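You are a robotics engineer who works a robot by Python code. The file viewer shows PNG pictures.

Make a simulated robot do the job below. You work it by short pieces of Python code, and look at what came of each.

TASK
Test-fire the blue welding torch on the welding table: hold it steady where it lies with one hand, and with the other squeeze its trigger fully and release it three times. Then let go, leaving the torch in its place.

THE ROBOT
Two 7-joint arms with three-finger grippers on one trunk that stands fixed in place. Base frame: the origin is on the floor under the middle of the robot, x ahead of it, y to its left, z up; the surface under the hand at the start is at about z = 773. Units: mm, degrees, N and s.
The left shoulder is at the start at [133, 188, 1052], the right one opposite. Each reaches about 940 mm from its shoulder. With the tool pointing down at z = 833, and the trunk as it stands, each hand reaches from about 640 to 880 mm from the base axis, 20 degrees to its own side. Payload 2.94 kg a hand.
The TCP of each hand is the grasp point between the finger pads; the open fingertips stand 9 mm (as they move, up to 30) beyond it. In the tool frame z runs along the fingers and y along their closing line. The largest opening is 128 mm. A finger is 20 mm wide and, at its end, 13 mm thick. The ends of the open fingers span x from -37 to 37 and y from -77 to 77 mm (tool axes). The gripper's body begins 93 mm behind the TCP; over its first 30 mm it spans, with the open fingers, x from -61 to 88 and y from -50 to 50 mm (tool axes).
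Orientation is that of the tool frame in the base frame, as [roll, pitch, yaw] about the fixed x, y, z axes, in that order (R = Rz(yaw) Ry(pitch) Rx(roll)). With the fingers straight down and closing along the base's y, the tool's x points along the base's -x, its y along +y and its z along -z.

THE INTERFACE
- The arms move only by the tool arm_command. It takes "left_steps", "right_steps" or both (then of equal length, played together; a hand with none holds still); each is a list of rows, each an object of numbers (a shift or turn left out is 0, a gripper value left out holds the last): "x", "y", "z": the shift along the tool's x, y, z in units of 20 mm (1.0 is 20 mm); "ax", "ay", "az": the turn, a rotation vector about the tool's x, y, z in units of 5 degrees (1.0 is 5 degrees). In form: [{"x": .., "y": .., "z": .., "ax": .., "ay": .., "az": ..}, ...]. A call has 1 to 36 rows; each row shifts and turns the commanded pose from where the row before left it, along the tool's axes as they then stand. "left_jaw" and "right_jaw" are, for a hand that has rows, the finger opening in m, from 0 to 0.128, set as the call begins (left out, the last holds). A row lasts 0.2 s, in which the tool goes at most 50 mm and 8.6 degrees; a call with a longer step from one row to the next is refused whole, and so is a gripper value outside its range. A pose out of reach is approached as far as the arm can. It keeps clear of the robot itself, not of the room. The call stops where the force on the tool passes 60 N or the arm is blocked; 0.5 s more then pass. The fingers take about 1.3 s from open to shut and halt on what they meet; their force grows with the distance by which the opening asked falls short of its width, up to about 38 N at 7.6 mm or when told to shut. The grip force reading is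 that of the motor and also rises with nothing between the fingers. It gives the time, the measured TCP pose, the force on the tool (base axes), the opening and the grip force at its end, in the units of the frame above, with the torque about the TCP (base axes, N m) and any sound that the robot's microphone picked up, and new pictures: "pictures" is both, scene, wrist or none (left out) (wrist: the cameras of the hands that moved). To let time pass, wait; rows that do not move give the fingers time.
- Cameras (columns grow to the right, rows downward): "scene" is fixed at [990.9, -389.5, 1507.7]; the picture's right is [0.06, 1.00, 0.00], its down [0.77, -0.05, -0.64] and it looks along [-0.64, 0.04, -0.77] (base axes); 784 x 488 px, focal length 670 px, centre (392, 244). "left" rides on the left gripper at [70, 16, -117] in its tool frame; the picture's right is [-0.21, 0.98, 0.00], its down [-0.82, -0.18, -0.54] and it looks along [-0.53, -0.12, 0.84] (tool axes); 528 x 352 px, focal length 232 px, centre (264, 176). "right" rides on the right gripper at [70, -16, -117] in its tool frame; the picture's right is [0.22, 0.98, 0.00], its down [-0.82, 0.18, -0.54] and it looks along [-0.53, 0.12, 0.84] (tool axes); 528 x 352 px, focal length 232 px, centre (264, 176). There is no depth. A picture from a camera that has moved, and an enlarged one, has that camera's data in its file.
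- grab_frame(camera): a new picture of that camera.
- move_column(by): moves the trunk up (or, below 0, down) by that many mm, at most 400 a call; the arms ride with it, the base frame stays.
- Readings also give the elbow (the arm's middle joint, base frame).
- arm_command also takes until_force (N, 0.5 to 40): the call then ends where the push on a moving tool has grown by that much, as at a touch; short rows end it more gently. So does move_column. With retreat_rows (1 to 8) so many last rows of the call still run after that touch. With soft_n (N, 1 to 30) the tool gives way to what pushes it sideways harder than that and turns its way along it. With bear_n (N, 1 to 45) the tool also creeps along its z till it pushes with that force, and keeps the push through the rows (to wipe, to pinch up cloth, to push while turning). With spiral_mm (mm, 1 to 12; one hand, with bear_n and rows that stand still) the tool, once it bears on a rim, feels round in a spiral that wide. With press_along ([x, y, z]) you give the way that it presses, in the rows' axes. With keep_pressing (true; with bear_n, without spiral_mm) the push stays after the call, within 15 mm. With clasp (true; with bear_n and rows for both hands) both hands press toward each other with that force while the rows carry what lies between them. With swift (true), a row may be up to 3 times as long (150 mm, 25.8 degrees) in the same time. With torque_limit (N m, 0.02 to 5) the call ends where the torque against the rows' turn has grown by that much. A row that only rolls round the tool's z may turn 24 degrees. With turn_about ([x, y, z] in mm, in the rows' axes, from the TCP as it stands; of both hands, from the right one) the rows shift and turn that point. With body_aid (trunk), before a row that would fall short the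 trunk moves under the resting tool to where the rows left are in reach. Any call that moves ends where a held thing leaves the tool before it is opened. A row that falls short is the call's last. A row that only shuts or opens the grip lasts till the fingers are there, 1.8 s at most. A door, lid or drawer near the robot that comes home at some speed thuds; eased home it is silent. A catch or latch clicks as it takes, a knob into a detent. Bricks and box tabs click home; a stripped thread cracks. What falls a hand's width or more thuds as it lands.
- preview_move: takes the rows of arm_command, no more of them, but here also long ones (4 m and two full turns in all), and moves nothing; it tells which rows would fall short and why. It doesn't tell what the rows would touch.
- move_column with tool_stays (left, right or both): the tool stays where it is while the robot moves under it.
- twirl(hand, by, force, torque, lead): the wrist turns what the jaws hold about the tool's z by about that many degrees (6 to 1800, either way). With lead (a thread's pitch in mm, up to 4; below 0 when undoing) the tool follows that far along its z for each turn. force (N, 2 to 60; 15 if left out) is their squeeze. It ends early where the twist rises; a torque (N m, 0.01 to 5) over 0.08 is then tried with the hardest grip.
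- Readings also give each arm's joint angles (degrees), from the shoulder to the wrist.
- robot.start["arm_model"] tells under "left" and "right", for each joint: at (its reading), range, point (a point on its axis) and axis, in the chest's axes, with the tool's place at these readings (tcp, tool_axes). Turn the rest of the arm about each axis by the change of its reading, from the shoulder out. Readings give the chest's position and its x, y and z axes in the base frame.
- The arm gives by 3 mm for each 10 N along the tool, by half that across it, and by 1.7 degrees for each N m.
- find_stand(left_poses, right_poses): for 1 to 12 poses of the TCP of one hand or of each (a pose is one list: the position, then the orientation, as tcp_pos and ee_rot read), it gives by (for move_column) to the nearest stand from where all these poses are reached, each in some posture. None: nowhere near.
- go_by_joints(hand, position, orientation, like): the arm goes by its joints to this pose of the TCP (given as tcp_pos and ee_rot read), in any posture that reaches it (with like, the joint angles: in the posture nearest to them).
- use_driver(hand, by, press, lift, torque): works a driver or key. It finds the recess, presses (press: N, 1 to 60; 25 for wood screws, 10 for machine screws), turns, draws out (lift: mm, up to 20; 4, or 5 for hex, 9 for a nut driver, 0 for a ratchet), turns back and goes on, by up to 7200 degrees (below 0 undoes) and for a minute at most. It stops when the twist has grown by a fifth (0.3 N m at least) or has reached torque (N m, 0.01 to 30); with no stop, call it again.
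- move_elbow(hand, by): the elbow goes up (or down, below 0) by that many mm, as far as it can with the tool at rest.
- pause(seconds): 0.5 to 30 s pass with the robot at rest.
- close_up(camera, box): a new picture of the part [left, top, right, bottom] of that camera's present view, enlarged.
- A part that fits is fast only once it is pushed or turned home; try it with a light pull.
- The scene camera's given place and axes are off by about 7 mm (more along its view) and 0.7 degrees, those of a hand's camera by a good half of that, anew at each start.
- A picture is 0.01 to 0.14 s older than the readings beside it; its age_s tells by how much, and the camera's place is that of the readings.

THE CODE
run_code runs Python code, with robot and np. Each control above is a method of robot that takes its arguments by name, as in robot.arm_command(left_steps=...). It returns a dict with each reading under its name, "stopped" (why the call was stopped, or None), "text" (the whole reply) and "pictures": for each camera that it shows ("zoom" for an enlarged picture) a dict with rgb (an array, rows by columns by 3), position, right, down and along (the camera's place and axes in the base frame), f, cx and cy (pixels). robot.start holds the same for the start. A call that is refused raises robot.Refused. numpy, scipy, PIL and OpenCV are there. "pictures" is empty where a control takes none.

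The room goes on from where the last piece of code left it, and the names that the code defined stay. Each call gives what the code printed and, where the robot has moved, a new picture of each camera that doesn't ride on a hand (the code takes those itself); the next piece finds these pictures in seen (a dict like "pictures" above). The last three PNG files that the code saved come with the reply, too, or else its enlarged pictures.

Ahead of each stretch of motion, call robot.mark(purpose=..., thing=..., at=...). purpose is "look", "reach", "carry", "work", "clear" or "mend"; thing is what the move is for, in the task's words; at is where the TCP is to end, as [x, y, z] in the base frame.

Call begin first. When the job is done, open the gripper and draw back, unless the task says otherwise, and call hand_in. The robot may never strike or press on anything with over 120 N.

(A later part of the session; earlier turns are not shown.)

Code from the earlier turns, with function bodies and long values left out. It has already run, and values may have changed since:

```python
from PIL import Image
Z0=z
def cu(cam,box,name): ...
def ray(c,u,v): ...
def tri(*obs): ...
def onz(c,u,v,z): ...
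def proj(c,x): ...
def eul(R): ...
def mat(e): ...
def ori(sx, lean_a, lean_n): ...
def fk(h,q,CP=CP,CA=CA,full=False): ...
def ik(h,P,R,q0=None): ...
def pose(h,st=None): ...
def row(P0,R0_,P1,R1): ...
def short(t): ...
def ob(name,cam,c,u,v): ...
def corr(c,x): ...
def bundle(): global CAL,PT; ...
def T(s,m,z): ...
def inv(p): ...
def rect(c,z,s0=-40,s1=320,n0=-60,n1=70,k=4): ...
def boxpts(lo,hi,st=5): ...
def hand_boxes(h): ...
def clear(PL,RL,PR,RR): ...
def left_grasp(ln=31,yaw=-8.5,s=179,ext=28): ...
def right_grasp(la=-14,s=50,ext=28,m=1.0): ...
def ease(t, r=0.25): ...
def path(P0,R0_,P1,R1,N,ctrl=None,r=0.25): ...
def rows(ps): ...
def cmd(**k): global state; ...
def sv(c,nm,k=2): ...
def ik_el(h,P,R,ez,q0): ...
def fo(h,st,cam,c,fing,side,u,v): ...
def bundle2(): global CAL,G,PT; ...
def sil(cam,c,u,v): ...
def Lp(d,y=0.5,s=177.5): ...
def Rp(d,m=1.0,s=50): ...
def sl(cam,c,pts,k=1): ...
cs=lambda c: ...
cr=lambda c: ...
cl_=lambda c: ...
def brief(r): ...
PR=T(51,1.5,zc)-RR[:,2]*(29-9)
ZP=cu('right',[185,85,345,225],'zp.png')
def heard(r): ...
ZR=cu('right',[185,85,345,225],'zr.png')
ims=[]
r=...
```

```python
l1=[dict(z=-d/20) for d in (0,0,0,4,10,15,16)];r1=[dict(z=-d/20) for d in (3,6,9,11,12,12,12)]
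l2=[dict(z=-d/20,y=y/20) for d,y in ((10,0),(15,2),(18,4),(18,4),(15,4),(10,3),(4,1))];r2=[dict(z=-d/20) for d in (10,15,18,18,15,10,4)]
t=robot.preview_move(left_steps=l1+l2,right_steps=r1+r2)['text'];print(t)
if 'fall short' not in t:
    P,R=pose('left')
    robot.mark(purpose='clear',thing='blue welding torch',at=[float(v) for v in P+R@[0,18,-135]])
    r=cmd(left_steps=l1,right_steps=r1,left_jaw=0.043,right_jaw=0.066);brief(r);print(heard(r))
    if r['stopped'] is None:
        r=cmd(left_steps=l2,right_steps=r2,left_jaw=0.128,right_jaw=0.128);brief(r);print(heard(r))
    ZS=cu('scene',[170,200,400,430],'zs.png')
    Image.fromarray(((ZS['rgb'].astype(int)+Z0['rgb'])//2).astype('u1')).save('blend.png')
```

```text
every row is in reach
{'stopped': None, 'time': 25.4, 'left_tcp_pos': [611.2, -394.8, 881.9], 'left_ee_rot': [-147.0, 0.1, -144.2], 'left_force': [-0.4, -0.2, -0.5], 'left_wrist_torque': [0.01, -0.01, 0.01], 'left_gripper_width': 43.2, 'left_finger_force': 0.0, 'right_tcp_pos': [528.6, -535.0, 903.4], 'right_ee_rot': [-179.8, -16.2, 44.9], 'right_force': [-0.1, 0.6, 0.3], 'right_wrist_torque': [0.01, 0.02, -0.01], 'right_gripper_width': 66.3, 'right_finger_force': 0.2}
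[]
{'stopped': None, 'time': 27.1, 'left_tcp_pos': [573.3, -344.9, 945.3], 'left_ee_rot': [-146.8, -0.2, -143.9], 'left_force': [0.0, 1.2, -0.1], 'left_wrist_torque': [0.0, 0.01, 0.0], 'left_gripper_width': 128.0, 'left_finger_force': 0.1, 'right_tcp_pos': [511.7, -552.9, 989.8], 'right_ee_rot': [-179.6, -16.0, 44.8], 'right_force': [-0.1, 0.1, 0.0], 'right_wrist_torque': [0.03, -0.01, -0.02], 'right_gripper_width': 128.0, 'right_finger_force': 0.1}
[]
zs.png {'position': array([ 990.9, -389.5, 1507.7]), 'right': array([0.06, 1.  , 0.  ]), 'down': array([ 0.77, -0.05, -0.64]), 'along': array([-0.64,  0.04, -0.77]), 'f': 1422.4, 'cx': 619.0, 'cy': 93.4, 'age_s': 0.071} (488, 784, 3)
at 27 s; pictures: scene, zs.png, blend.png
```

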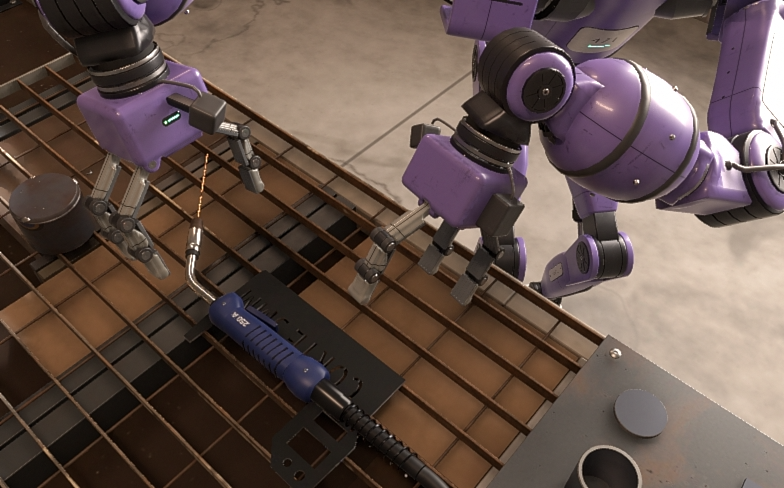

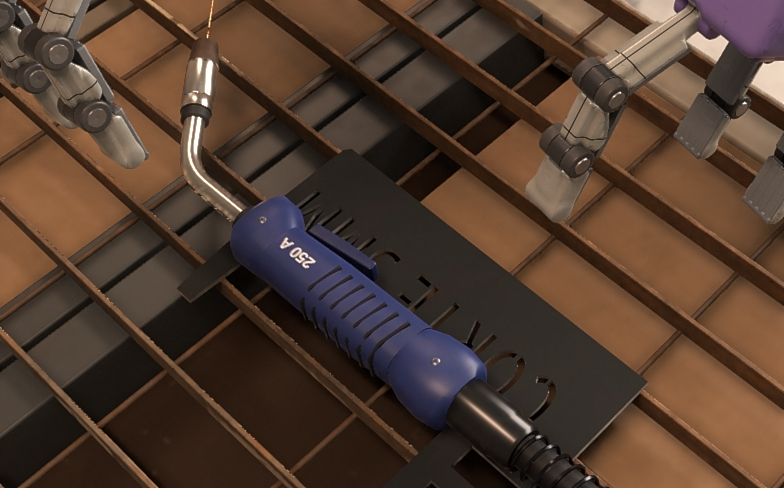

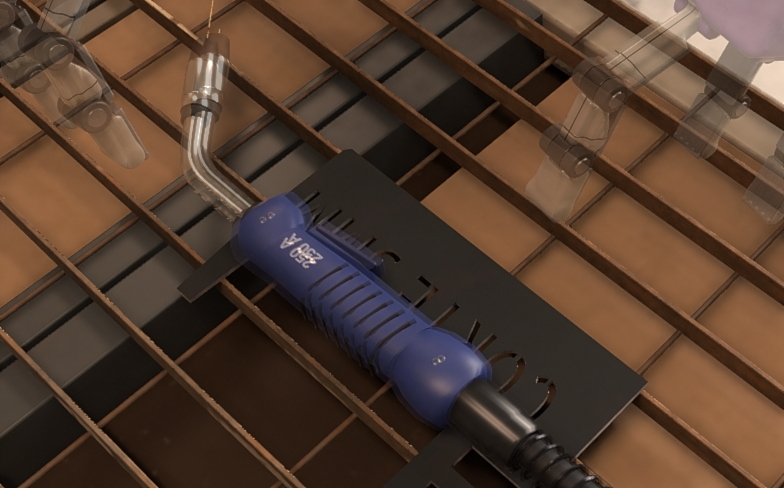

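Request:
hand_in()

```text
Handed in.
```

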